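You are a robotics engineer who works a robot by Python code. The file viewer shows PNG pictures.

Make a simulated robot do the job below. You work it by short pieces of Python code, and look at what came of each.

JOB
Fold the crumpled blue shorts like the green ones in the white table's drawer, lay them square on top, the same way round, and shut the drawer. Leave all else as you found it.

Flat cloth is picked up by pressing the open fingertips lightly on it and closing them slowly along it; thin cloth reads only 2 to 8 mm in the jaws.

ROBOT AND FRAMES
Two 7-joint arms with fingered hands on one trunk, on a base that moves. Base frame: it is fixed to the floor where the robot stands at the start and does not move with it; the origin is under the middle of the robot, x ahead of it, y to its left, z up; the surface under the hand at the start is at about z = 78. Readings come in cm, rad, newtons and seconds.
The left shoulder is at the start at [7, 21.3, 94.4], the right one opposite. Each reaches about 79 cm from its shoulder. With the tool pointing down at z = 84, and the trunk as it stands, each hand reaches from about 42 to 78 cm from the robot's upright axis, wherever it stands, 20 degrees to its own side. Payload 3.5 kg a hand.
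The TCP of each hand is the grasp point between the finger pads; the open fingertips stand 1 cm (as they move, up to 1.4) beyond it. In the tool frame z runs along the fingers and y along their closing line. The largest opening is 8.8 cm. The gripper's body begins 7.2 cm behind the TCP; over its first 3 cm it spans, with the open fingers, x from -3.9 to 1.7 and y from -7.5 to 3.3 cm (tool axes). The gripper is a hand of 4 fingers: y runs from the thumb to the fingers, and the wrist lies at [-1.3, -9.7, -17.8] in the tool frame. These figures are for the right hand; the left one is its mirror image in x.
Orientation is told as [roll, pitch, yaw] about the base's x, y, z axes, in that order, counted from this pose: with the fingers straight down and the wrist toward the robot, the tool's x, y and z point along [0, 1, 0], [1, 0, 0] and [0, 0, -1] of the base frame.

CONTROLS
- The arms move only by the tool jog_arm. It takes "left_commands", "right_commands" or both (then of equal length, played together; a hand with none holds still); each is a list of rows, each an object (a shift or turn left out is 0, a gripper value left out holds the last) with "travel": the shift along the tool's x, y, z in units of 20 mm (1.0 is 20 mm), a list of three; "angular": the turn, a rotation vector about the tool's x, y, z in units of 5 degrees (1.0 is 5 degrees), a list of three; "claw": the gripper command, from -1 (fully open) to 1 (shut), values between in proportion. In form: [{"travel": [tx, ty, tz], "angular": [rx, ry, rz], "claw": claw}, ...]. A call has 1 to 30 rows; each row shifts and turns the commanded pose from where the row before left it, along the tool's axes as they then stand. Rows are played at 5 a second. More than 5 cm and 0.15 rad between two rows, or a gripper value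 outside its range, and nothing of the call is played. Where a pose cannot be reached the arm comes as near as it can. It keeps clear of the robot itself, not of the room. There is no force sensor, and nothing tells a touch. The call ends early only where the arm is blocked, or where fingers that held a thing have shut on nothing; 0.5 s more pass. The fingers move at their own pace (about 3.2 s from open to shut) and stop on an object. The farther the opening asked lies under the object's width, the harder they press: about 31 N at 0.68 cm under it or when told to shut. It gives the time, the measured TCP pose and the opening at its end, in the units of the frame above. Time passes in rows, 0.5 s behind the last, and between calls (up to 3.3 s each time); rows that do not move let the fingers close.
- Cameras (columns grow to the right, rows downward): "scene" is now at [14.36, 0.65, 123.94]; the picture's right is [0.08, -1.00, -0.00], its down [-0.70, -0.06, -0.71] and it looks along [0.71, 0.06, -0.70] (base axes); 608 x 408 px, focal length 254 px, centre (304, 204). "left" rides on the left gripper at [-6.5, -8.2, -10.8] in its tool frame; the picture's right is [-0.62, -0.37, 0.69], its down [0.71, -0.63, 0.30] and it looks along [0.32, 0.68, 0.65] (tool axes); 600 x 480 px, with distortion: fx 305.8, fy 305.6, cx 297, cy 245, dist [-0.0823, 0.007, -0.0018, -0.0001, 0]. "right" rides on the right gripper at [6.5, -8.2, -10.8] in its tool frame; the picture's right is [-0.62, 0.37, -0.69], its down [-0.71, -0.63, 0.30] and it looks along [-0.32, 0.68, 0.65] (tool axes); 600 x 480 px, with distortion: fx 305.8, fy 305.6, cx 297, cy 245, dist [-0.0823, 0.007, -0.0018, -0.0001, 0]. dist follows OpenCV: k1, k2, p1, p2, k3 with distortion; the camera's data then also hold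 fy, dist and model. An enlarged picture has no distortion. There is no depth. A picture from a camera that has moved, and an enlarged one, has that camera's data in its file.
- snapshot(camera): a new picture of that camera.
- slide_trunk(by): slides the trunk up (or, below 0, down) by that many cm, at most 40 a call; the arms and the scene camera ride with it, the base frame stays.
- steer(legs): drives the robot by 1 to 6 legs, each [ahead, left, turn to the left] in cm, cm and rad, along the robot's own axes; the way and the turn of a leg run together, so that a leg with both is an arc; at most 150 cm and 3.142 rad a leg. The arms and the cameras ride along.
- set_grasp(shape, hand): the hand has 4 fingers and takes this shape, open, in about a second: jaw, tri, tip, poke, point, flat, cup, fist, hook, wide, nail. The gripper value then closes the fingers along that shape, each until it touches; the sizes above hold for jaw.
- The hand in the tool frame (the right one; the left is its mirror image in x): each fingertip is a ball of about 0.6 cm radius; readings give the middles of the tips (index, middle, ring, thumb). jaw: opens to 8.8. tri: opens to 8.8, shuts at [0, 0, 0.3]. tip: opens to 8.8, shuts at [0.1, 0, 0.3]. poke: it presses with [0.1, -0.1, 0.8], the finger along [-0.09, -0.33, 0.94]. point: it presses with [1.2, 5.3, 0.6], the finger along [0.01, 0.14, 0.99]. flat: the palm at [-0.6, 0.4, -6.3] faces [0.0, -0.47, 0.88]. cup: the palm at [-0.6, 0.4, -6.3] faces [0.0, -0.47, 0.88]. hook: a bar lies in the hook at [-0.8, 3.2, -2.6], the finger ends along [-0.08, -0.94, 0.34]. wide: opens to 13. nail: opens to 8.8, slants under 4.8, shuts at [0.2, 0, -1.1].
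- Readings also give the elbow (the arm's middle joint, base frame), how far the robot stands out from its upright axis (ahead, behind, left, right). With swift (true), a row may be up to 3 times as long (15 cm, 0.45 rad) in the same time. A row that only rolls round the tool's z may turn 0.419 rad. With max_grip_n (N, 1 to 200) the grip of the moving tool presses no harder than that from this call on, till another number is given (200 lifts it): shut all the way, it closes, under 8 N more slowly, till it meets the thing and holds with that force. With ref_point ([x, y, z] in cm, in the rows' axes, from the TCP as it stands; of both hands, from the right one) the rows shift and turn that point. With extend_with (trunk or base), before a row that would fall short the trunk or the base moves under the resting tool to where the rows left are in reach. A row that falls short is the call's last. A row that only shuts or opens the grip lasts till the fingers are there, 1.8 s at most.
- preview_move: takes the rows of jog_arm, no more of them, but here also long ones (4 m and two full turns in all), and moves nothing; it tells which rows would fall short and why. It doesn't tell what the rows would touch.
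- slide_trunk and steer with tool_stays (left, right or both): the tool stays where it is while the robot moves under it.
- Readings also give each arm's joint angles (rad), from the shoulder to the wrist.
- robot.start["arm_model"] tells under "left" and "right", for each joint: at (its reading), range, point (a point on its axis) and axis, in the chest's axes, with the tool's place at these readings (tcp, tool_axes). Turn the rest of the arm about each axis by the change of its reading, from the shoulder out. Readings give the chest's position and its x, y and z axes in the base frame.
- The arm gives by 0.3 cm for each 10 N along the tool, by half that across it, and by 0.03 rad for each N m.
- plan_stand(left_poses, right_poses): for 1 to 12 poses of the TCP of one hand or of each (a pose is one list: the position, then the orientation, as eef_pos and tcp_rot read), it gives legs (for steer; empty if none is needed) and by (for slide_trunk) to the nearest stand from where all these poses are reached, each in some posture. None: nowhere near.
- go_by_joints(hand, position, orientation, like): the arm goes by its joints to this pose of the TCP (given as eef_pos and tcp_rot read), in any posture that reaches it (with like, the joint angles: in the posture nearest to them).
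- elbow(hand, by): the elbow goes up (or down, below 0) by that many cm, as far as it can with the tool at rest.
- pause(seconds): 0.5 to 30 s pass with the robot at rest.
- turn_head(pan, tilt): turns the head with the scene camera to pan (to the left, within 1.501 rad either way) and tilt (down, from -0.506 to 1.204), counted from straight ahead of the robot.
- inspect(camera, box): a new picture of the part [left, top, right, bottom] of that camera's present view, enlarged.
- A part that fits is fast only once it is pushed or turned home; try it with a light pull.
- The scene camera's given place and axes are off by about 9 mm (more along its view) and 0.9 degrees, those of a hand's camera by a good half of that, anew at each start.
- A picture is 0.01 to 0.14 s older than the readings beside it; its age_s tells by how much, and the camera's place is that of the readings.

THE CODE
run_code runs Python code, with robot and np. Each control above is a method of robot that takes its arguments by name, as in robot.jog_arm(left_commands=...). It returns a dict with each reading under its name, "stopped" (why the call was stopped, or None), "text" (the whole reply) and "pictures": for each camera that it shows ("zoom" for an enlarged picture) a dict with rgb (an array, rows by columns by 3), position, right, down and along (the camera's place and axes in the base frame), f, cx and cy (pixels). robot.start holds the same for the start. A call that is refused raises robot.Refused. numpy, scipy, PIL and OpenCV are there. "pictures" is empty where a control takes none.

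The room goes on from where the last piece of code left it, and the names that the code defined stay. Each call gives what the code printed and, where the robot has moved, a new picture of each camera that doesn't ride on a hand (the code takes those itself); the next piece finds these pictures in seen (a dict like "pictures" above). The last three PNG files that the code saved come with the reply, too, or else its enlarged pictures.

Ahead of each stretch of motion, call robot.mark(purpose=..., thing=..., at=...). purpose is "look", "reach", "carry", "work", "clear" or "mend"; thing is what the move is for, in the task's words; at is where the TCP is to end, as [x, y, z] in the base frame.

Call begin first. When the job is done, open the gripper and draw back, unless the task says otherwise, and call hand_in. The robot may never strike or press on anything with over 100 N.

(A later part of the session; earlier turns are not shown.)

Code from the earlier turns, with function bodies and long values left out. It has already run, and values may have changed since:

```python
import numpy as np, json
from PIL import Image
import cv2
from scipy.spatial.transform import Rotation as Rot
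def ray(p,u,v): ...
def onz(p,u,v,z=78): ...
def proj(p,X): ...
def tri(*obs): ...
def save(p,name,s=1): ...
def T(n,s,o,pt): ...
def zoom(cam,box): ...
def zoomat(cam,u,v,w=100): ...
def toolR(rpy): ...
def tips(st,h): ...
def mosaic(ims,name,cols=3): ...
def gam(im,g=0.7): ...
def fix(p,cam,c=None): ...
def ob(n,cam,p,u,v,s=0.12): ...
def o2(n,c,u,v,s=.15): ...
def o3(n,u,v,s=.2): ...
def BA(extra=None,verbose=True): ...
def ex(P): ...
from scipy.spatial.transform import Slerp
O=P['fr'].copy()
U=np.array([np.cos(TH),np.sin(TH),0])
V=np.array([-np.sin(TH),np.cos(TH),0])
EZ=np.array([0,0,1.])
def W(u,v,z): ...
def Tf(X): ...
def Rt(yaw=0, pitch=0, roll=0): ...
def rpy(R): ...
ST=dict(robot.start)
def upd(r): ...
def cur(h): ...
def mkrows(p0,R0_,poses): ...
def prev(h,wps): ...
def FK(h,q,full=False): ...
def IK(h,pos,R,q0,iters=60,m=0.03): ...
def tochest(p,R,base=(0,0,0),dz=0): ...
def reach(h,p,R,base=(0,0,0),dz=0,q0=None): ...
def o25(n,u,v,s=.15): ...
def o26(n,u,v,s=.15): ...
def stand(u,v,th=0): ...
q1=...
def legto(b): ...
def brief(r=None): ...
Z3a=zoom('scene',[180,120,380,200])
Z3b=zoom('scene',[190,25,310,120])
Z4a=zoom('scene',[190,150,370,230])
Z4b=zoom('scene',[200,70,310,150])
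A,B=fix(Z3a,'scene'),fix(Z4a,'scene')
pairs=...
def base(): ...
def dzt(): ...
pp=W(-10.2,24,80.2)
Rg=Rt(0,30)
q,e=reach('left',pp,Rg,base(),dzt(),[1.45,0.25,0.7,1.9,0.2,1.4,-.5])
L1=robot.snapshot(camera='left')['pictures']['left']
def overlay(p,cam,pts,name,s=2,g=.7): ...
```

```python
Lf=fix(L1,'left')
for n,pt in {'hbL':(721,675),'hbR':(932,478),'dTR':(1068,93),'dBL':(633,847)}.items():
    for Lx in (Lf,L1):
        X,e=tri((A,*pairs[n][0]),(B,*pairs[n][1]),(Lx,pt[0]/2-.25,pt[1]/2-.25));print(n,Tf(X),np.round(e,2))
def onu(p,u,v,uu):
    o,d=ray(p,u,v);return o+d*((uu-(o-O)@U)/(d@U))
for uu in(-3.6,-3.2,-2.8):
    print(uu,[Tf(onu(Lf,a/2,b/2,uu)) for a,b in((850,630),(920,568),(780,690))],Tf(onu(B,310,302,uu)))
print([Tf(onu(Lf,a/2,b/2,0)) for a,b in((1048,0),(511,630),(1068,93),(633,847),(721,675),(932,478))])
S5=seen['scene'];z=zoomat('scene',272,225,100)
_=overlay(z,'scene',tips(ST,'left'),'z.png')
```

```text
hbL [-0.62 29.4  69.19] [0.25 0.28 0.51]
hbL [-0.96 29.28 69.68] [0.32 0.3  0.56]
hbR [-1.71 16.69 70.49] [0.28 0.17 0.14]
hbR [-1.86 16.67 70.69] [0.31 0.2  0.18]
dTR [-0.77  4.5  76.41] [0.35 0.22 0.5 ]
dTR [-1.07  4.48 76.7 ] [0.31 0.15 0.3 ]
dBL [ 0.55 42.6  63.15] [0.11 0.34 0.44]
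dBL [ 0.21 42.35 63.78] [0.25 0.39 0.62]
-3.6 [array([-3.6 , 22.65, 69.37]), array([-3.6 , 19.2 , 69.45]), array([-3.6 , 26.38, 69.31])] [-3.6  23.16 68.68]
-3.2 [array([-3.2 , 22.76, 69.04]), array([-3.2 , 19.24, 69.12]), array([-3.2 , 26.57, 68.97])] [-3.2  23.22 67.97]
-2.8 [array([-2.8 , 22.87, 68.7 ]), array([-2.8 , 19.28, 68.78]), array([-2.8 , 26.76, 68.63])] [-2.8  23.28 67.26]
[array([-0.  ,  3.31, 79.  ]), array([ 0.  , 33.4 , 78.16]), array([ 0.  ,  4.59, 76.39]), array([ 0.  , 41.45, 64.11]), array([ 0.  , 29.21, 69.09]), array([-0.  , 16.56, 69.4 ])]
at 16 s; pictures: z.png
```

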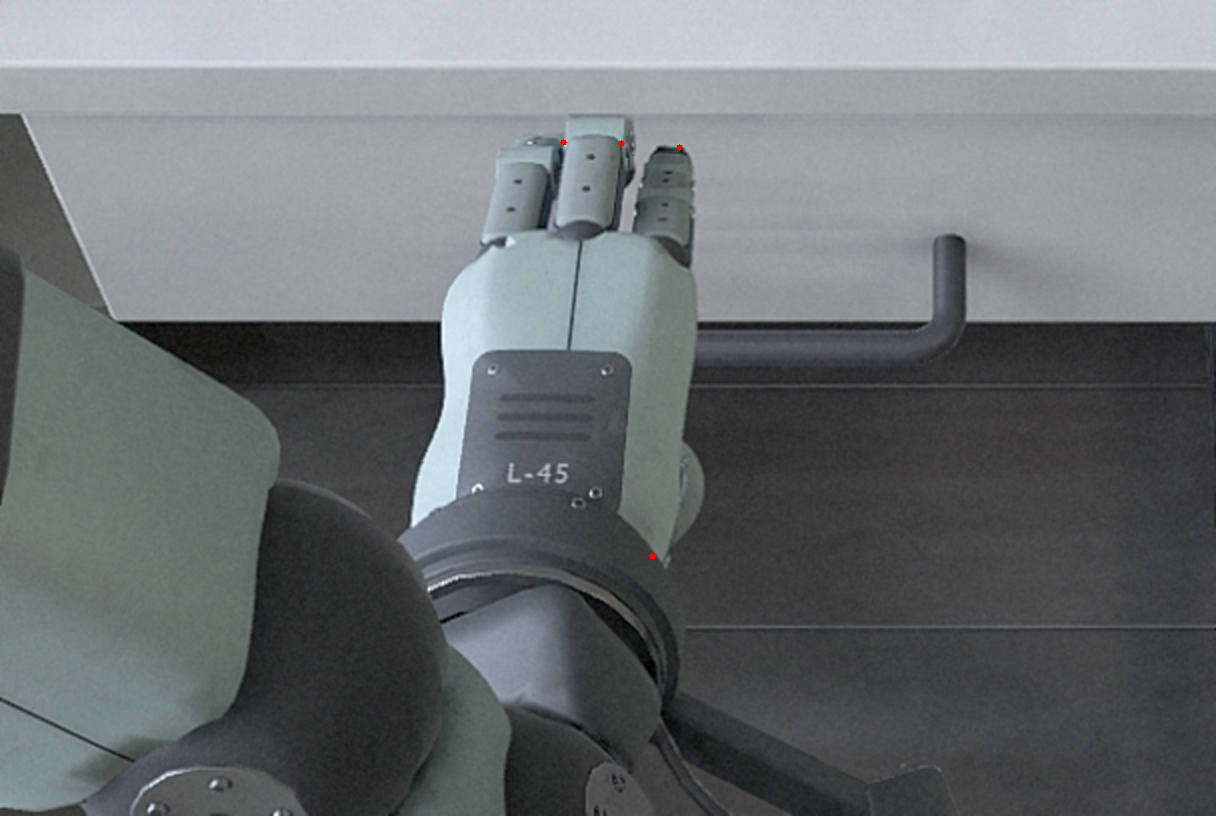

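```python
CMD={}
def claw(op): return 1-op/4.4
def sync(h): CMD[h]=cur(h)
def interp(p0,R0_,wps,step=3.0,astep=0.13,n=None,ease=True):
    # wps: list of (p,R); returns n poses evenly (eased) along polyline
    ps=[np.array(p0,float)]+[np.array(w[0],float) for w in wps];Rs=[R0_]+[w[1] for w in wps]
    c=[max(np.linalg.norm(ps[i+1]-ps[i])/step,Rot.from_matrix(Rs[i].T@Rs[i+1]).magnitude()/astep,1e-3) for i in range(len(wps))]
    s=np.r_[0,np.cumsum(c)];T_=s[-1]
    if n is None: n=max(1,int(np.ceil(T_+(1 if ease and T_>2 else 0))))
    w=np.ones(n)
    if ease and n>3: w[0]=w[-1]=.55
    t=np.clip(np.cumsum(w)/w.sum()*T_,0,T_)
    sl=Slerp(s,Rot.from_matrix(Rs));Pp=np.array(ps)
    return [(np.array([np.interp(x,s,Pp[:,k]) for k in range(3)]),sl(x).as_matrix()) for x in t]
def plan(left=None,right=None,step=3.0,astep=0.13,n=None,cl=None,cr=None,ease=True):
    d={h:w for h,w in(('left',left),('right',right)) if w is not None}
    if n is None: n=max(len(interp(*CMD[h],w,step,astep,None,ease)) for h,w in d.items())
    out={}
    for h,w in d.items():
        c=cl if h=='left' else cr
        ps=interp(*CMD[h],w,step,astep,n,ease)
        cs=c if isinstance(c,(list,np.ndarray)) else [c]*n
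        out[h]=[(p,R,cs[min(i,len(cs)-1)]) for i,(p,R) in enumerate(ps)]
    return out
def play(pl,dry=False,**kw):
    n=len(next(iter(pl.values())));r=None
    if dry:
        idx=np.unique(np.linspace(0,n-1,min(n,30)).round().astype(int))
        return robot.preview_move(**{h+'_commands':mkrows(*cur(h),[pl[h][i] for i in idx]) for h in pl})['text']
    for k in range(0,n,30):
        args={h+'_commands':mkrows(*CMD[h],pl[h][k:k+30]) for h in pl}
        r=upd(robot.jog_arm(**args,**kw))
        for h in pl: CMD[h]=pl[h][k:k+30][-1][:2]
        extra=[l for l in r['text'].split('\n') if not any(l.startswith(x) for x in ('clock','left_','right_','trunk tr','robot x','stands','chest','head'))]
        if extra: print('!!',extra)
        err={h:cur(h)[0]-CMD[h][0] for h in pl}
        if r['stopped'] or any(np.linalg.norm(e)>1.5 for e in err.values()):
            print('STOP',r['stopped'],err)
            for h in pl: sync(h)
            break
    return r
def mv(left=None,right=None,dry=False,step=3.0,astep=.13,n=None,cl=None,cr=None,ease=True,**kw):
    return play(plan(left,right,step,astep,n,cl,cr,ease),dry,**kw)
sync('left');sync('right')
zt=Rg[:,2]
bar=W(-3.8,23.2,69.5)
mv(left=[(bar-3.5*zt,Rg)],cl=claw(3.2),n=9);brief()
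L2=robot.snapshot(camera='left')['pictures']['left']
_=overlay(L2,'left',[W(-3.8,v,69.5) for v in (18,23.3,28.6)]+[W(-.5,v,69.5) for v in (16.6,29.4)]+list(tips(ST,'left')),'l.png')
print(Tf(tips(ST,'left')))
```

```text
!! ["left joints allow a turn about the tool's z of: [1.571, -2.618]"]
left [-5.54 23.21 72.54] rot [  0.1 -30.1  -0.1] open 3.21 q [ 1.31  0.04  0.53  1.38  0.1   1.24 -0.44]
right [ -9.64  -8.42 124.04] rot [0.1 0.5 0. ] open 8.78 q [ 2.73  0.7   0.95  1.7   1.25 -0.35 -0.64]
base [-60.04  16.66] 0.2 chest z 119.38 t 18.4 stopped None
[[-3.47 22.66 73.38]
 [-3.48 24.1  73.35]
 [-3.55 25.47 73.62]
 [-7.25 23.21 71.19]]
at 18 s; pictures: scene, l.png
```

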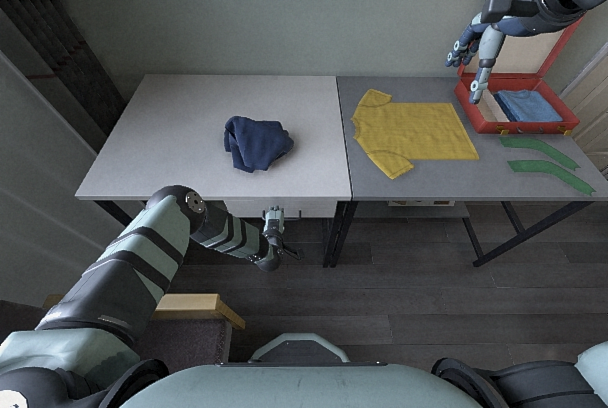

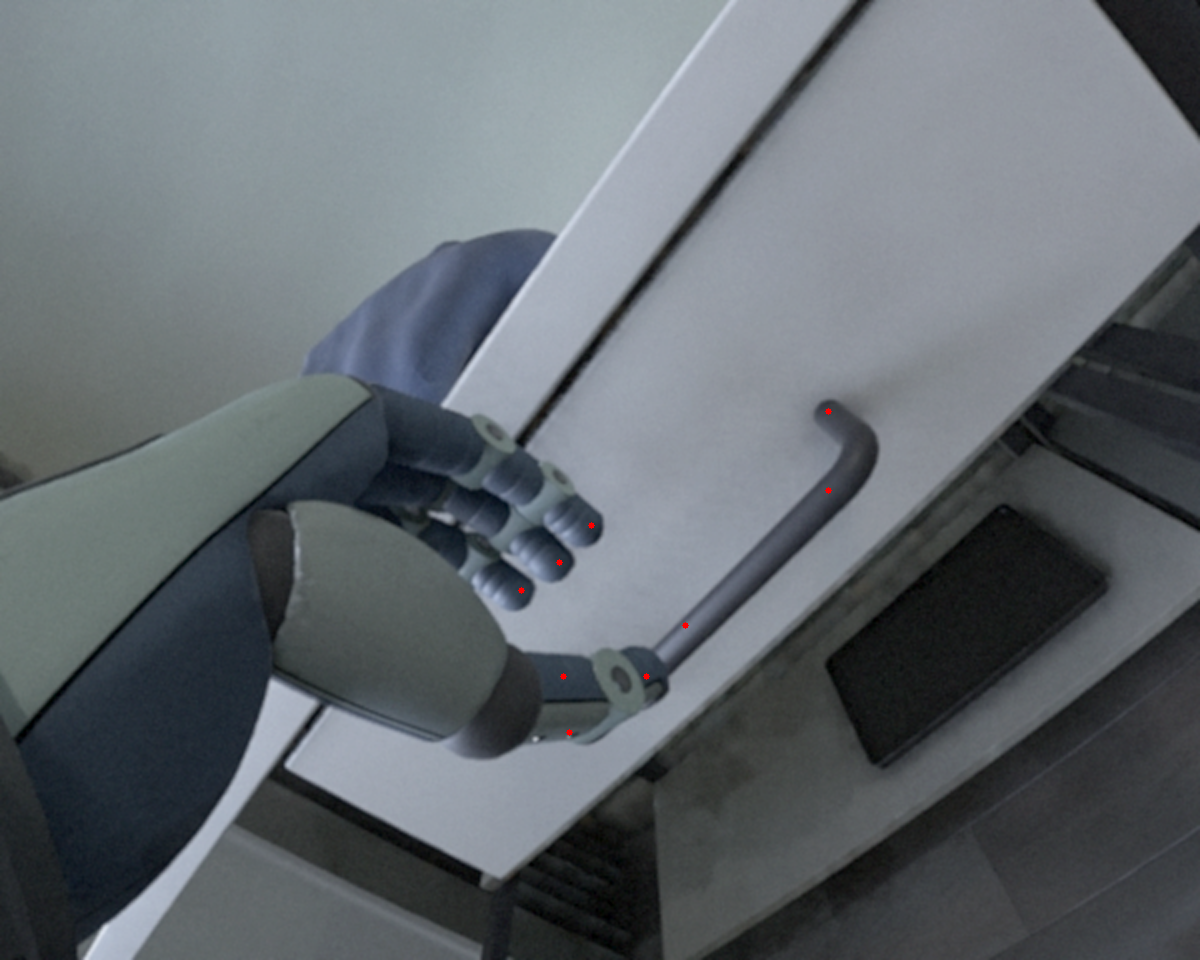

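```python
g=bar+0.5*zt
pl=plan(left=[(g,Rg)],step=1.5,cl=claw(3.2));pl['left']+=[(g,Rg,1)]
play(pl);brief()
if 0.4<ST['left_opening']<2:
    robot.mark(purpose='work',thing='the drawer',at=list(g-22*U))
    mv(left=[(g-22*U,Rg)],step=1.8);brief()
L3=robot.snapshot(camera='left')['pictures']['left'];_=overlay(L3,'left',[],'l.png')
z=zoomat('scene',280,235,200);_=overlay(z,'scene',[],'z.png')
```

```text
!! ["left joints allow a turn about the tool's z of: [2.094, -1.745]"]
left [-3.48 23.23 69.28] rot [  0.2 -30.2  -0.1] open 0.48 q [ 1.2  -0.02  0.48  1.14  0.07  1.12 -0.43]
right [ -9.68  -8.44 124.05] rot [0.1 0.5 0. ] open 8.78 q [ 2.73  0.7   0.95  1.7   1.25 -0.35 -0.64]
base [-60.04  16.66] 0.2 chest z 119.41 t 21.7 stopped None
!! ["left joints allow a turn about the tool's z of: [0.524, -2.793]", 'stopped in row 6 (left hand): the held thing left the tool; the commanded pose is now the measured one']
STOP stopped in row 6 (left hand): the held thing left the tool; the commanded pose is now the measured one {'left': array([12.79, -1.72,  0.02])}
left [-12.65  23.14  69.09] rot [  0.1 -30.1  -0.1] open 0.0 q [ 1.2   0.    0.46  1.45  0.06  1.43 -0.4 ]
right [ -9.66  -8.43 124.05] rot [0.1 0.5 0. ] open 8.78 q [ 2.73  0.7   0.95  1.7   1.25 -0.35 -0.64]
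base [-60.04  16.66] 0.2 chest z 119.4 t 23.3 stopped stopped in row 6 (left hand): the held thing left the tool; the commanded pose is now the measured one
at 24 s; pictures: scene, l.png, z.png
```

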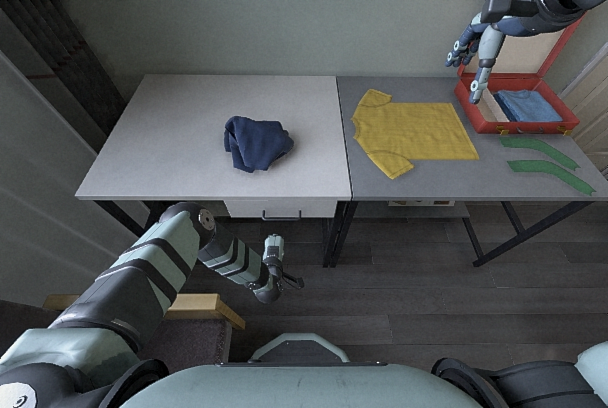

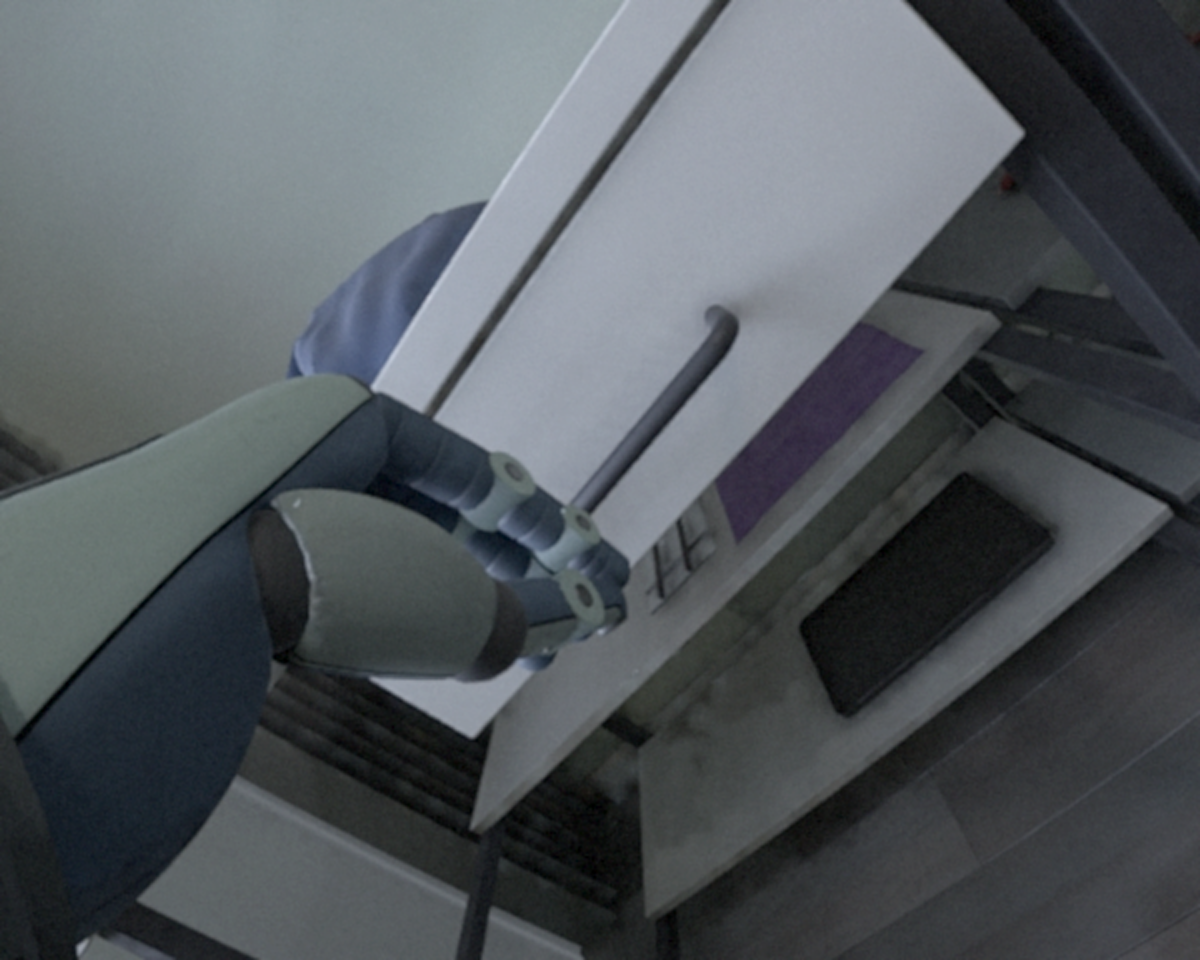

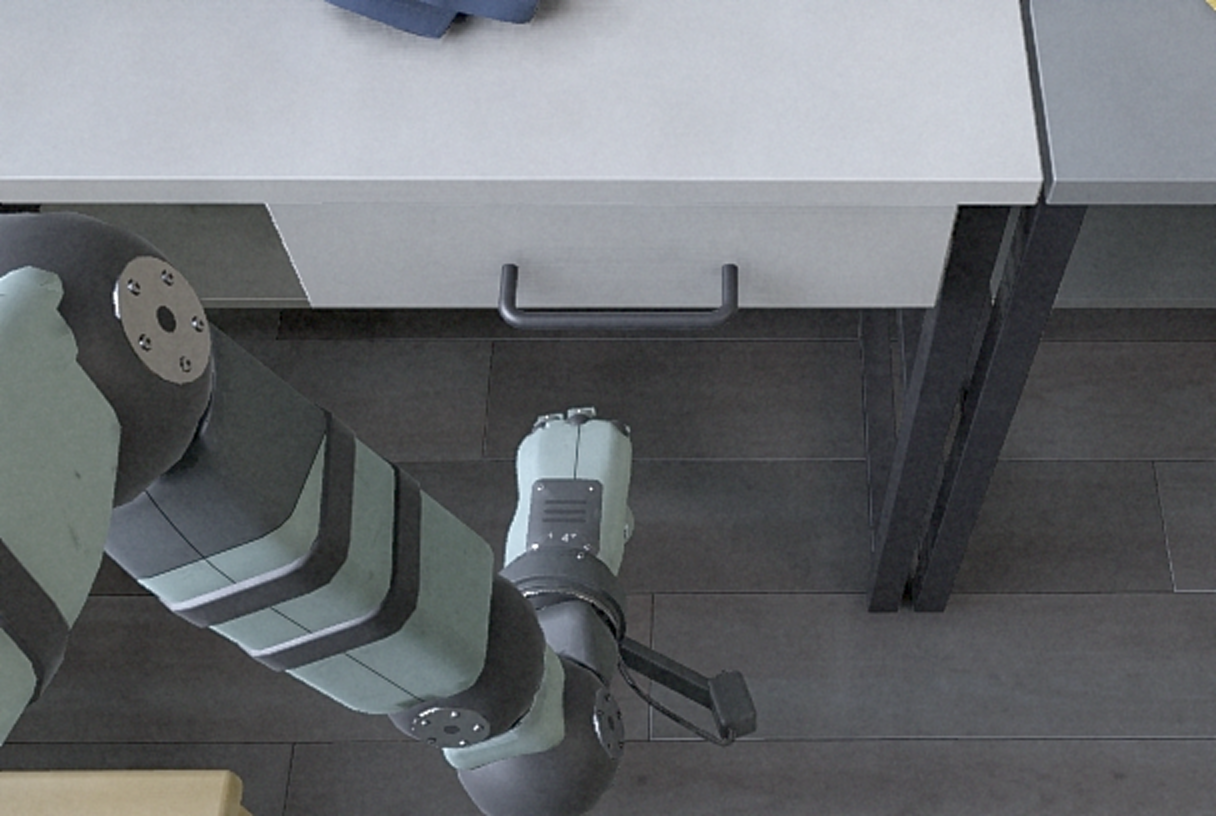

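```python
robot.mark(purpose='mend',thing='the drawer handle',at=list(bar))
upd(robot.set_grasp(shape='hook',hand='left'));brief();print(np.array(ST['left_fingertips']))
L4=robot.snapshot(camera='left')['pictures']['left']
HK=np.array([0.8,3.2,-2.6])
_=overlay(L4,'left',list(tips(ST,'left'))+[cur('left')[0]+cur('left')[1]@(HK+[x,0,0]) for x in(-3,0,3)]+[bar+V*v for v in(-5,0,5)],'l.png')
for dz in (25,15,5):
  for pitch in(45,55,65):
    q=ST['left_joint angles'];out=[];R=Rt(0,pitch)
    for d in (0,5,10,15,20,25,30):
        q,e=reach('left',bar-d*U-R@HK,R,base(),dz=dz,q0=q);out.append(round(float(e),1))
        if d==0:q1=q
    print(dz,pitch,out,q1,q)
```

```text
left [-12.65  23.17  69.1 ] rot [  0.1 -30.1  -0.1] open 3.99 q [ 1.2   0.    0.46  1.45  0.06  1.43 -0.4 ]
right [ -9.64  -8.43 124.04] rot [0.1 0.5 0. ] open 8.78 q [ 2.73  0.7   0.95  1.7   1.25 -0.35 -0.64]
base [-60.04  16.66] 0.2 chest z 119.4 t 25.1 stopped None
[[-0.72  3.02 -1.19]
 [ 0.9   3.35 -0.59]
 [ 2.42  2.84 -1.31]
 [-4.13  4.08 -3.62]]
25 45 [0.0, 0.0, 0.0, 0.0, 0.0, 0.3, 2.6] [ 0.81 -0.19  0.26  0.52 -0.01  1.16 -0.33] [ 0.68 -0.2   0.21  1.28 -0.    1.98 -0.29]
25 55 [1.9, 0.0, 0.0, 0.0, 0.0, 0.0, 0.0] [ 0.52 -0.24  0.12  0.06 -0.    1.05 -0.27] [ 0.05 -0.15 -0.23  0.07 -1.38  1.81 -1.52]
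25 65 [4.7, 2.9, 0.9, 0.0, 0.0, 0.0, 0.0] [ 0.55 -0.23  0.08  0.06  0.    1.23 -0.23] [ 0.05 -0.34  0.17  0.06  0.82  1.88  0.49]
15 45 [0.0, 0.0, 0.0, 0.0, 2.1, 4.6, 7.1] [ 1.28 -0.07  0.4   1.3   0.03  1.46 -0.37] [ 1.1  -0.02  0.46  1.95  0.26  1.98 -0.25]
15 55 [0.0, 0.0, 0.0, 1.4, 4.2, 7.0, 9.5] [ 1.16 -0.14  0.29  1.1  -0.01  1.56 -0.33] [ 1.12 -0.1   0.37  1.86  0.18  1.98 -0.25]
15 65 [0.0, 0.0, 0.0, 3.3, 6.4, 9.2, 11.9] [ 1.01 -0.19  0.19  0.83 -0.04  1.62 -0.31] [ 1.12 -0.26  0.14  1.74 -0.21  1.98 -0.42]
5 45 [0.0, 0.0, 0.0, 1.2, 3.8, 6.4, 8.9] [ 1.55  0.07  0.56  1.69  0.11  1.54 -0.46] [ 1.46  0.02  0.47  2.4   0.    1.98 -0.48]
5 55 [0.0, 0.0, 0.7, 3.4, 6.1, 8.8, 11.3] [ 1.5  -0.05  0.42  1.57  0.04  1.68 -0.38] [ 1.47  0.02  0.47  2.35  0.2   1.98 -0.31]
5 65 [0.0, 0.0, 2.9, 5.9, 8.6, 11.2, 13.7] [ 1.41 -0.13  0.32  1.41  0.01  1.8  -0.33] [ 1.52 -0.01  0.46  2.3   0.17  1.98 -0.34]
at 25 s; pictures: scene, l.png
```

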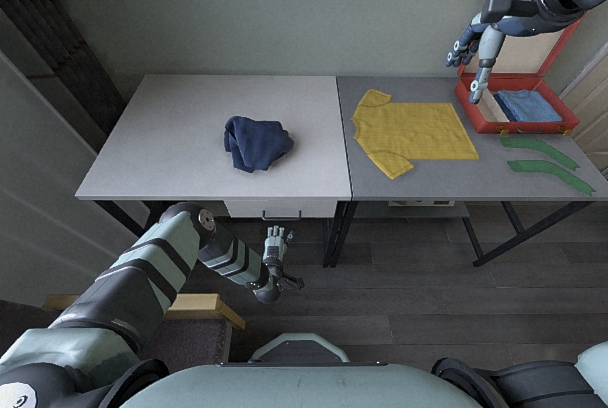

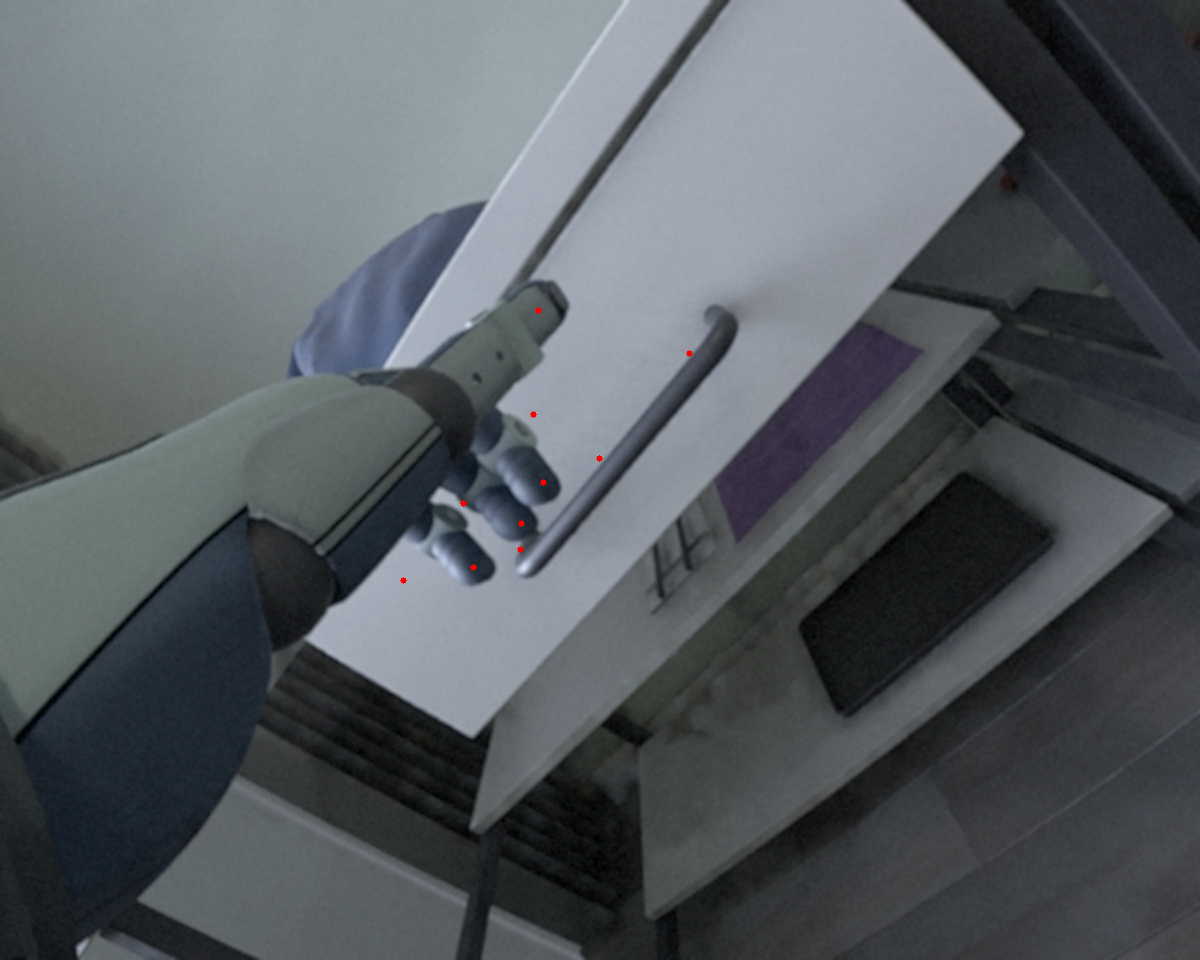

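```python
def line_uz(obs):
    A_=[];b_=[]
    for p,pts in obs:
        for a,b in pts:
            o,d=ray(p,a,b);o2_=np.array([(o-O)@U,o[2]]);d2=np.array([d@U,d[2]]);n=np.array([-d2[1],d2[0]])/np.linalg.norm(d2)
            A_.append(n);b_.append(n@o2_)
    x=np.linalg.lstsq(np.array(A_),np.array(b_),rcond=None)[0];return x,np.array(A_)@x-b_
h2=lambda pts:[(a/2-.25,b/2-.25) for a,b in pts]
print(line_uz([(fix(L1,'left'),h2([(850,630),(780,690)])),(fix(L2,'left'),h2([(690,634),(750,577)])),(fix(L4,'left'),h2([(600,484),(650,425)]))]))
print('edge',line_uz([(fix(L1,'left'),h2([(511,630),(750,345)])),(fix(L2,'left'),h2([(453,390),(557,233)])),(fix(L4,'left'),h2([(385,367),(487,201)]))]))
print('drawer bottom',line_uz([(fix(L1,'left'),h2([(730,773),(1030,515)])),(fix(L2,'left'),h2([(650,757),(1000,437)])),(fix(L4,'left'),h2([(630,565),(800,382)]))]))
print(tri((fix(L1,'left'),*h2([(932,478)])[0]),(fix(L2,'left'),*h2([(828,412)])[0]),(fix(L4,'left'),*h2([(716,316)])[0])))
print(Tf(tri((fix(L1,'left'),*h2([(932,478)])[0]),(fix(L2,'left'),*h2([(828,412)])[0]),(fix(L4,'left'),*h2([(716,316)])[0]))[0]))
```

```text
(array([-2.64, 68.55]), array([-0.04,  0.01,  0.03,  0.  ,  0.02, -0.03]))
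edge (array([ 0.22, 78.45]), array([ 0.31, -0.28,  0.01, -0.19,  0.2 , -0.04]))
drawer bottom (array([ 0.29, 64.15]), array([ 0.15, -0.28,  0.25, -0.1 ,  0.07, -0.1 ]))
(array([ 51.42, -14.39,  68.67]), [np.float64(0.11584492135370329), np.float64(0.056976384776319784), np.float64(0.11919592615775734)])
[ 1.13 16.63 68.67]
at 25 s; pictures: none, as the robot has not moved
```

```python
bar=W(-2.8,23.5,68.6);Rh=Rt(0,48)
gh=bar-Rh@HK
robot.mark(purpose='reach',thing='the drawer handle',at=list(gh))
upd(robot.slide_trunk(by=-5));sync('left');sync('right');brief()
pre=gh+0.4*U+3.2*EZ
wp=[(pre-4*U+1*EZ,Rh),(pre,Rh)]
print(mv(left=wp+[(gh,Rh),(gh-16*U,Rh)],dry=True))
mv(left=wp,step=2.5,cl=-1);brief()
print(Tf(tips(ST,'left')))
L5=robot.snapshot(camera='left')['pictures']['left']
_=overlay(L5,'left',list(tips(ST,'left'))+[bar+V*v for v in(-5,0,5)],'l.png')
```

```text
left [-12.71  23.27  64.14] rot [  0.1 -30.1  -0.1] open 3.99 q [ 1.2   0.    0.46  1.46  0.06  1.43 -0.4 ]
right [ -9.7   -8.42 119.15] rot [0.1 0.5 0. ] open 8.78 q [ 2.73  0.7   0.94  1.7   1.25 -0.36 -0.65]
base [-60.04  16.66] 0.2 chest z 114.37 t 26.3 stopped None
every row is in reach
left fingertips at the last pose, as now bent (base frame): [[33.0, -6.6, 67.4], [33.9, -5.1, 67.2], [33.4, -3.5, 67.2], [31.9, -9.9, 69.8]]
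!! ["left joints allow a turn about the tool's z of: [0.698, -2.793]"]
left [-2.55 22.63 67.62] rot [  0.  -47.9   0.2] open 3.99 q [ 1.15 -0.12  0.33  1.05  0.01  1.41 -0.34]
right [ -9.67  -8.45 119.07] rot [0.1 0.5 0. ] open 8.78 q [ 2.73  0.7   0.94  1.7   1.25 -0.35 -0.64]
base [-60.04  16.66] 0.2 chest z 114.37 t 28.0 stopped None
[[-1.69 21.91 70.64]
 [-1.04 23.53 70.5 ]
 [-1.76 25.03 70.45]
 [-2.37 18.51 72.99]]
at 28 s; pictures: scene, l.png
```

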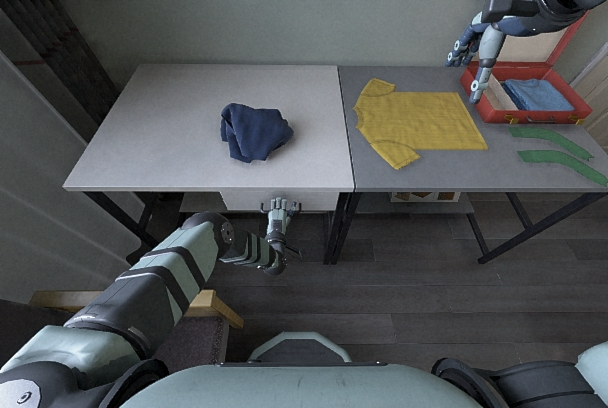

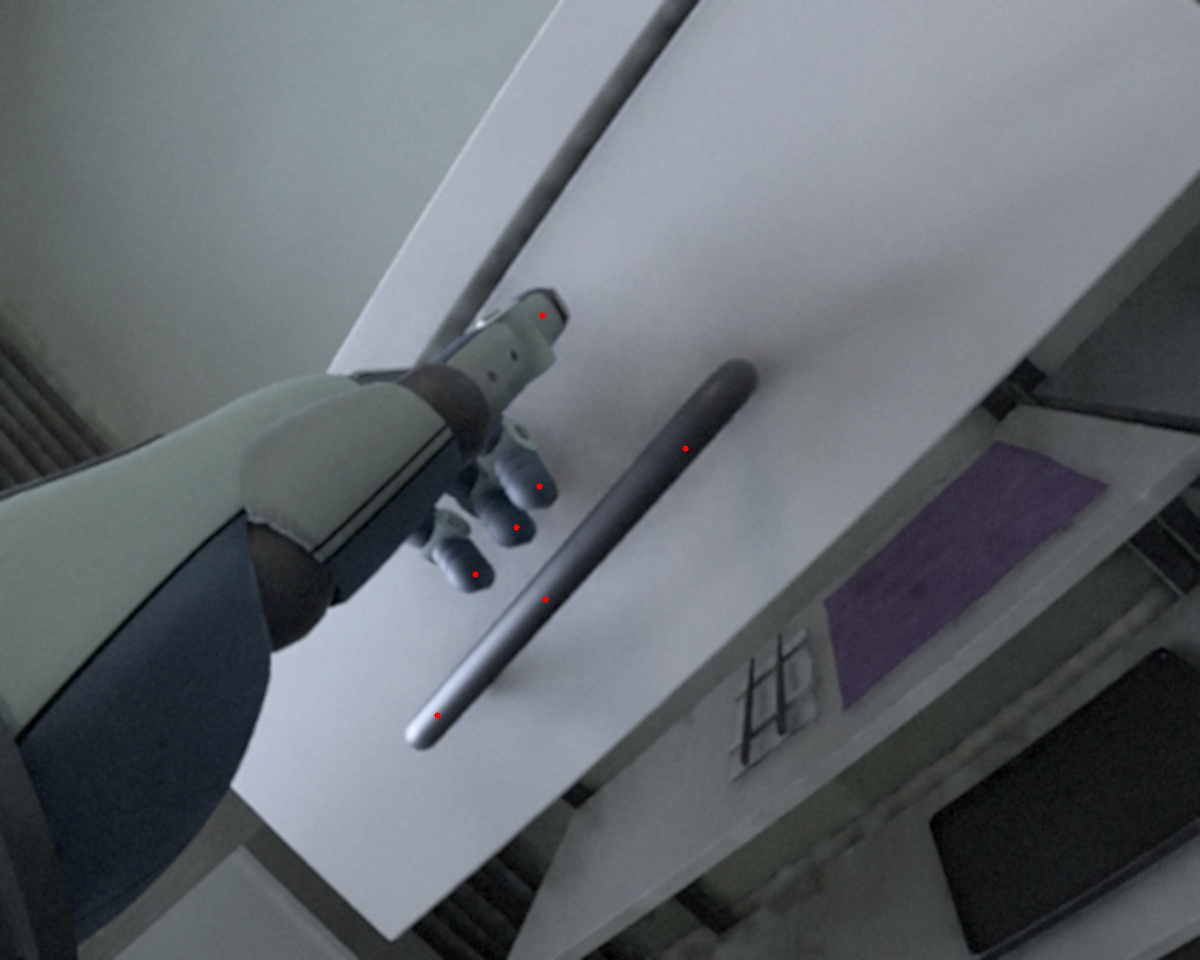

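```python
Lf=fix(L5,'left');print([Tf(onu(Lf,a/2,b/2,-2.7)) for a,b in((410,746),(752,364))])
g1=gh+0.3*U+0.1*EZ
pl=plan(left=[(g1,Rh)],step=1.0,cl=-1);pl['left']+=[(g1,Rh,1)]
play(pl);brief();print(Tf(tips(ST,'left')))
L6=robot.snapshot(camera='left')['pictures']['left']
i1=overlay(L6,'left',list(tips(ST,'left')),None,1.5)
robot.mark(purpose='work',thing='the drawer',at=list(g1-22*U))
mv(left=[(g1-5*U,Rh)],step=0.7);brief();print(Tf(tips(ST,'left')))
L7=robot.snapshot(camera='left')['pictures']['left']
i2=overlay(L7,'left',list(tips(ST,'left')),None,1.5);mosaic([i1,i2],'l.png',2)
```

```text
[array([-2.7 , 30.14, 68.54]), array([-2.7 , 16.3 , 68.74])]
!! ["left joints allow a turn about the tool's z of: [0.873, -2.793]"]
left [-2.3  22.65 64.59] rot [  0.  -47.6   0.2] open 1.81 q [ 1.01 -0.15  0.29  0.83  0.    1.32 -0.32]
right [ -9.62  -8.42 119.05] rot [0.1 0.5 0. ] open 8.78 q [ 2.73  0.7   0.94  1.7   1.25 -0.35 -0.64]
base [-60.03  16.66] 0.2 chest z 114.37 t 30.9 stopped None
[[-3.72 22.07 67.05]
 [-4.22 23.49 67.16]
 [-3.72 24.94 66.8 ]
 [-2.1  18.53 69.96]]
!! ["left joints allow a turn about the tool's z of: [0.698, -2.967]"]
left [-7.28 22.54 64.75] rot [ -0.6 -47.8   0.3] open 0.04 q [ 1.06 -0.14  0.28  1.07 -0.    1.51 -0.31]
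right [ -9.64  -8.45 119.05] rot [0.1 0.5 0. ] open 8.78 q [ 2.73  0.7   0.94  1.7   1.25 -0.35 -0.64]
base [-60.04  16.66] 0.2 chest z 114.37 t 33.2 stopped None
[[-10.45  22.    68.21]
 [-10.84  23.44  68.15]
 [-10.79  24.89  67.92]
 [ -7.17  18.49  70.27]]
at 33 s; pictures: scene, l.png
```

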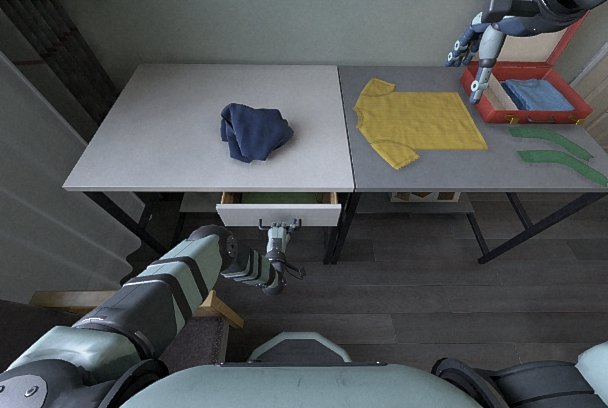

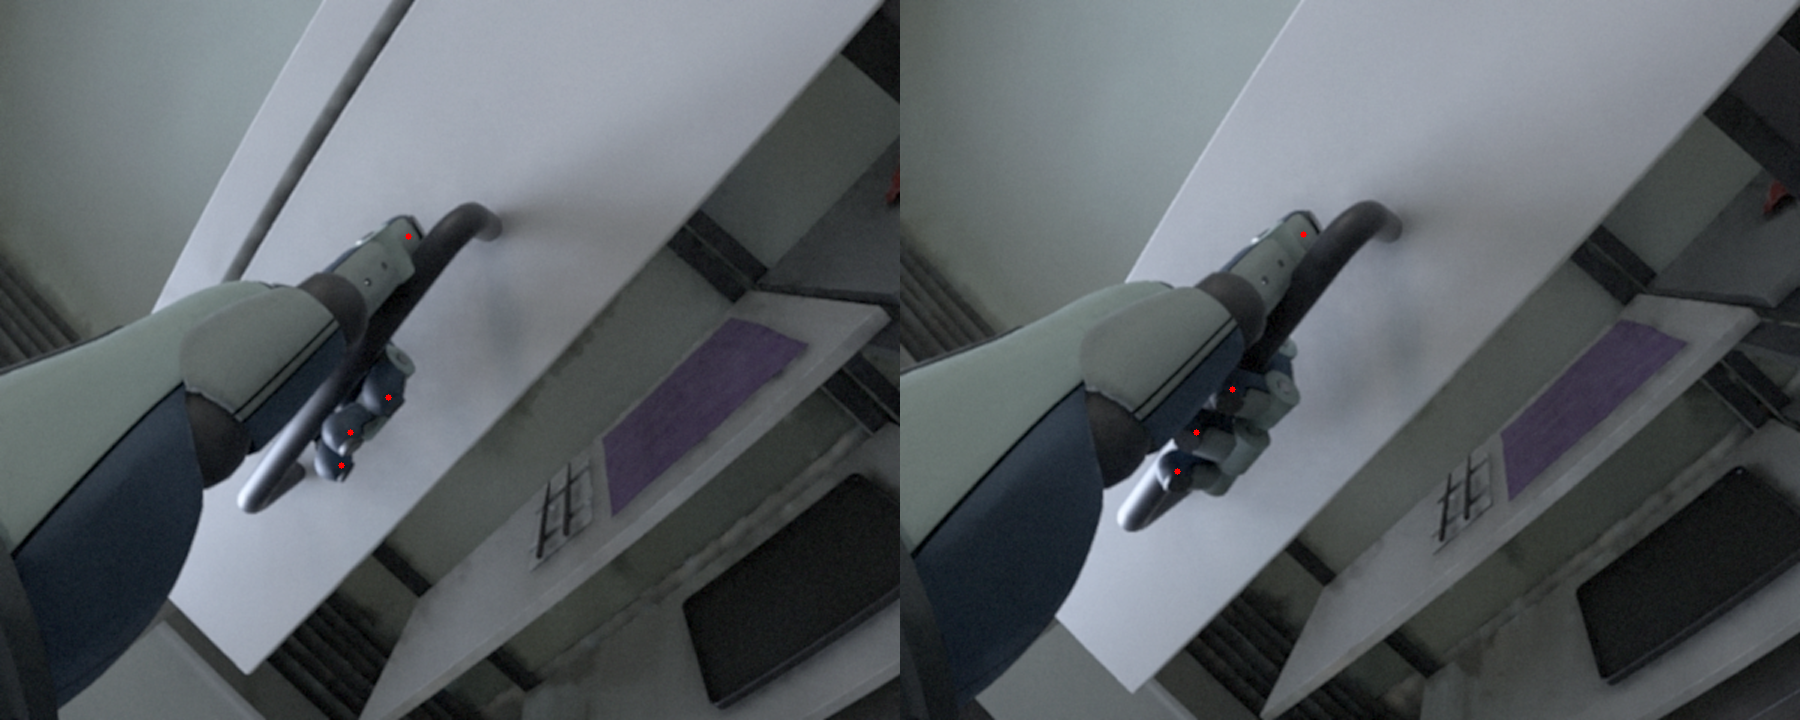

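```python
barh=g1+Rh@HK
def hookpose(d,pitch): R=Rt(0,pitch);return (barh-d*U-R@HK,R)
wp=[hookpose(14,46),hookpose(22,40)]
print(mv(left=wp+[hookpose(26,35),hookpose(30,28)],dry=True))
mv(left=wp,step=1.5);brief()
z=zoomat('scene',280,235,180);_=overlay(z,'scene',[],'z.png')
```

```text
every row is in reach
left fingertips at the last pose, as now bent (base frame): [[15.0, -4.1, 68.9], [14.9, -2.6, 69.0], [15.0, -1.2, 68.7], [18.4, -8.1, 69.7]]
!! ["left joints allow a turn about the tool's z of: [0.698, -0.698]"]
left [-24.94  22.45  64.51] rot [ -0.5 -40.   -0.4] open 0.0 q [ 1.   -0.13  0.31  1.58  0.01  1.94 -0.32]
right [ -9.6   -8.49 119.01] rot [0.1 0.5 0. ] open 8.78 q [ 2.73  0.7   0.94  1.7   1.25 -0.35 -0.64]
base [-60.04  16.66] 0.2 chest z 114.36 t 36.2 stopped None
at 36 s; pictures: scene, z.png
```

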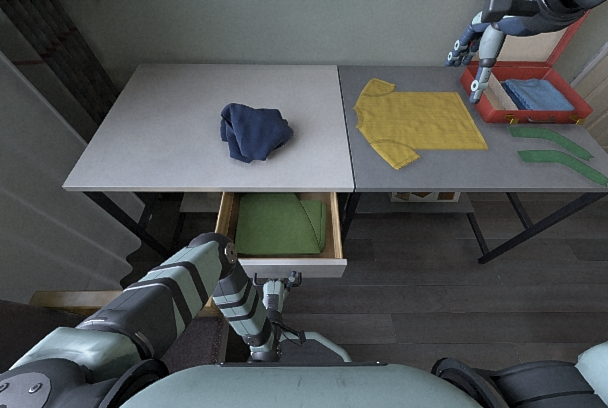

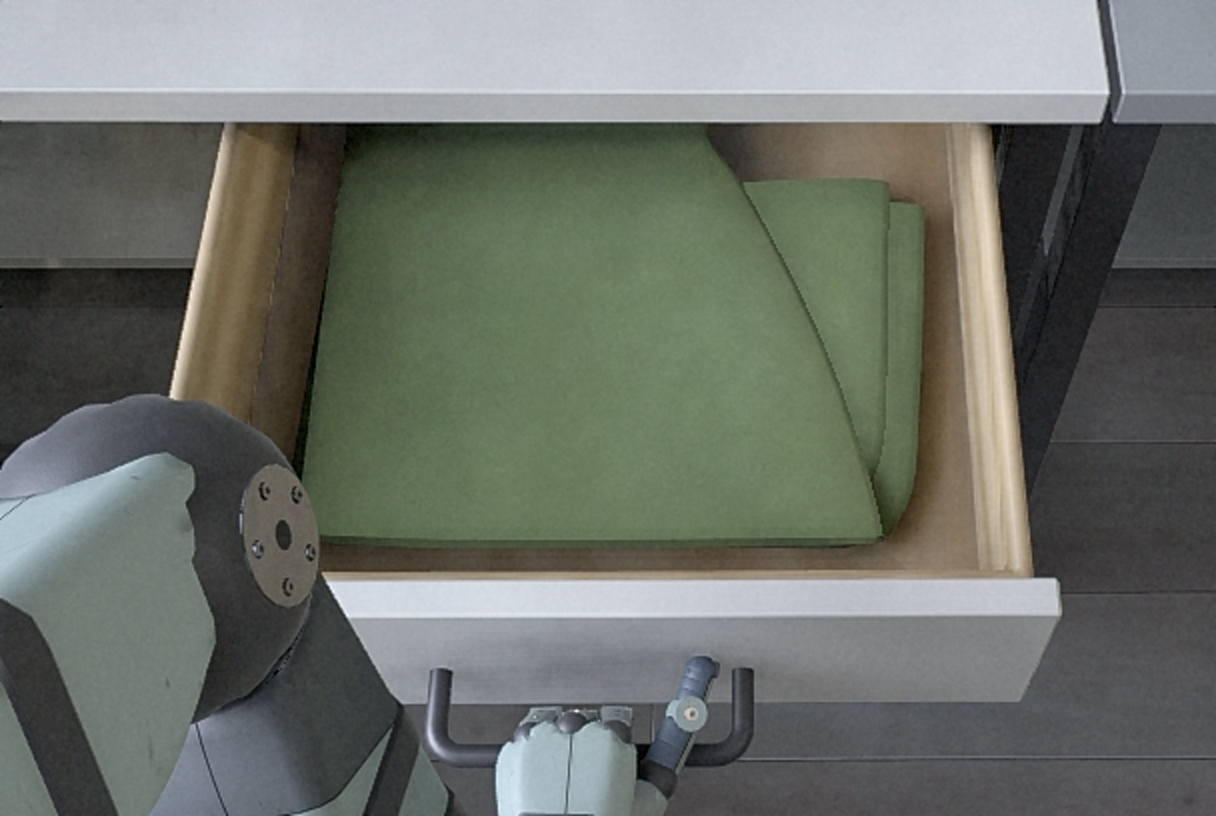

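```python
for d,pt in((25,36),(27.5,32)):
    mv(left=[hookpose(d,pt)],step=0.8,astep=.03,ease=False)
    e=(cur('left')[0]-CMD['left'][0]);print(d,'err',e@U,e@V,e[2],np.degrees(Rot.from_matrix(cur('left')[1].T@CMD['left'][1]).magnitude()))
    if e@U>0.45: break
brief()
z=zoomat('scene',280,245,180);_=overlay(z,'scene',[],'z.png')
```

```text
!! ["left joints allow a turn about the tool's z of: [0.698, -0.175]"]
25 err 0.40853148491943475 -0.3074300971433893 -0.3456430072892118 1.212676303114961
!! ["left joints allow a turn about the tool's z of: [0.698, 0.0]"]
27.5 err 0.4276635991056635 -0.2838306966286615 -0.5693333044470279 1.237615909127998
left [-30.91  22.42  64.23] rot [ -0.9 -32.1  -0.5] open 0.0 q [ 0.96 -0.11  0.34  1.72  0.    1.99 -0.35]
right [ -9.56  -8.49 118.99] rot [0.1 0.6 0. ] open 8.78 q [ 2.73  0.7   0.94  1.7   1.25 -0.35 -0.64]
base [-60.04  16.66] 0.2 chest z 114.35 t 38.8 stopped None
at 39 s; pictures: scene, z.png
```

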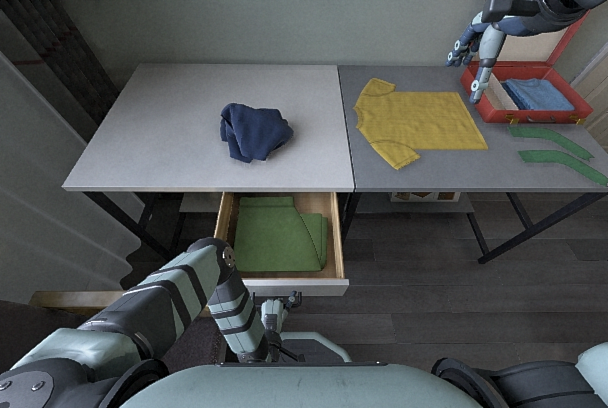

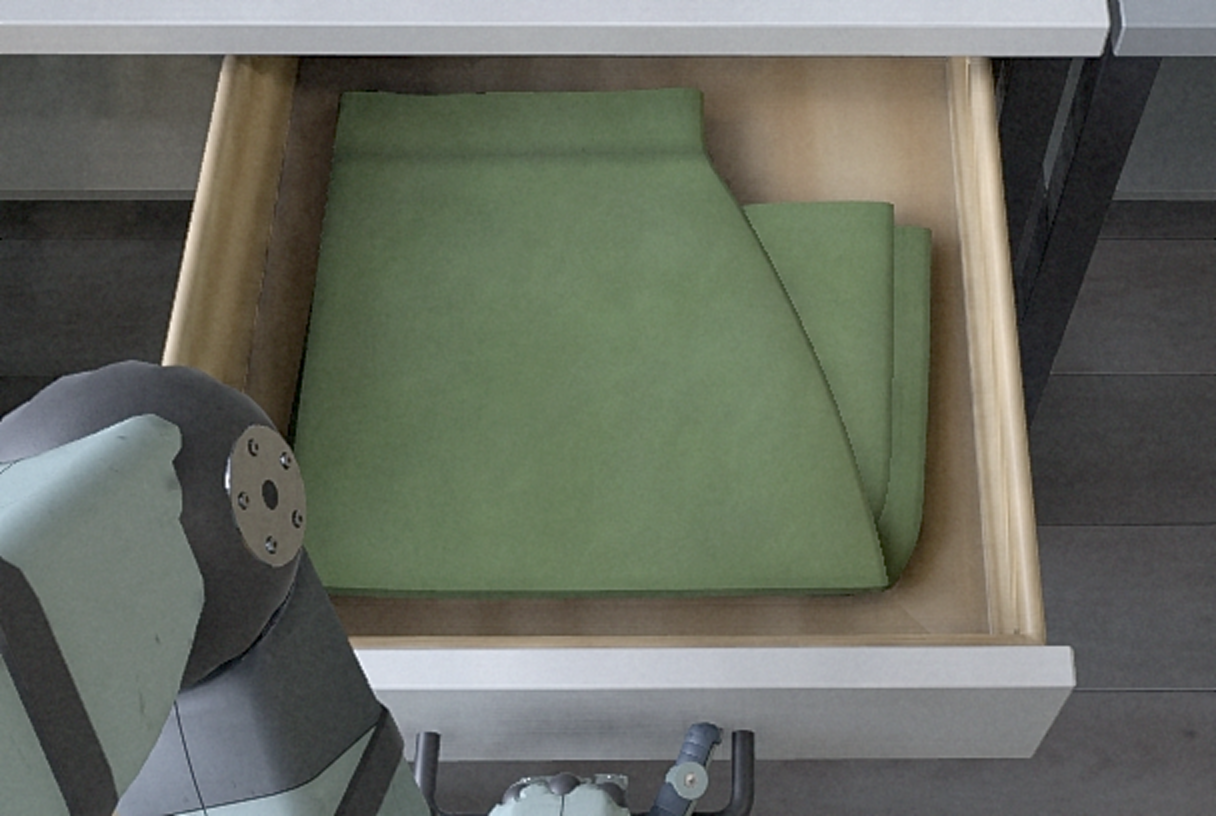

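```python
G=z;Gf=fix(G,'scene');SG=robot.snapshot(camera='scene')['pictures']['scene']
Gz=[zoomat('scene',262,215,70),zoomat('scene',305,220,70),zoomat('scene',258,258,70),zoomat('scene',308,258,70)]
mosaic([cv2.resize(gam(g_['rgb'],.6),None,fx=1.5,fy=1.5,interpolation=cv2.INTER_CUBIC) for g_ in Gz],'m.png',2)
for zz in (65.5,67.5):
  print(zz)
  for n,(a,b) in dict(wL=(341,93),wR=(699,89),wR2=(707,152),fR=(887,588),fL=(330,591),cL=(297,420),h1=(892,203),h2=(931,229),h1x=(746,206),dl=(297,60),dr=(948,60),drn=(988,633)).items():
    print('  ',n,Tf(onz(Gf,a/2,b/2,zz)))
print('front top',Tf(onz(Gf,1073/2,647/2,75)),Tf(onz(Gf,1075/2,687/2,75)),'side',Tf(onz(Gf,990/2,60/2,73)),Tf(onz(Gf,968/2,60/2,73)),Tf(onz(Gf,225/2,60/2,73)))
```

```text
65.5
   wL [ 4.3  38.18 65.5 ]
   wR [ 4.64 19.14 65.5 ]
   wR2 [ 0.66 18.65 65.5 ]
   fR [-22.5   10.19  65.5 ]
   fL [-22.63  35.17  65.5 ]
   cL [-14.41  37.82  65.5 ]
   h1 [-2.4   9.11 65.5 ]
   h2 [-3.92  7.18 65.5 ]
   h1x [-2.6 16.6 65.5]
   dl [ 6.43 40.82 65.5 ]
   dr [ 6.6   5.68 65.5 ]
   drn [-24.53   5.78  65.5 ]
67.5
   wL [ 2.94 37.61 67.5 ]
   wR [ 3.28 19.07 67.5 ]
   wR2 [-0.6 18.6 67.5]
   fR [-23.15  10.36  67.5 ]
   fL [-23.28  34.68  67.5 ]
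   cL [-15.27  37.26  67.5 ]
   h1 [-3.57  9.3  67.5 ]
   h2 [-5.06  7.43 67.5 ]
   h1x [-3.77 16.6  67.5 ]
   dl [ 5.02 40.18 67.5 ]
   dr [ 5.19  5.97 67.5 ]
   drn [-25.13   6.07  67.5 ]
front top [-27.91   3.88  75.  ] [-29.43   3.95  75.  ] side [ 1.31  4.7  73.  ] [ 1.3   5.78 73.  ] [ 1.13 41.9  73.  ]
at 39 s; pictures: m.png
```

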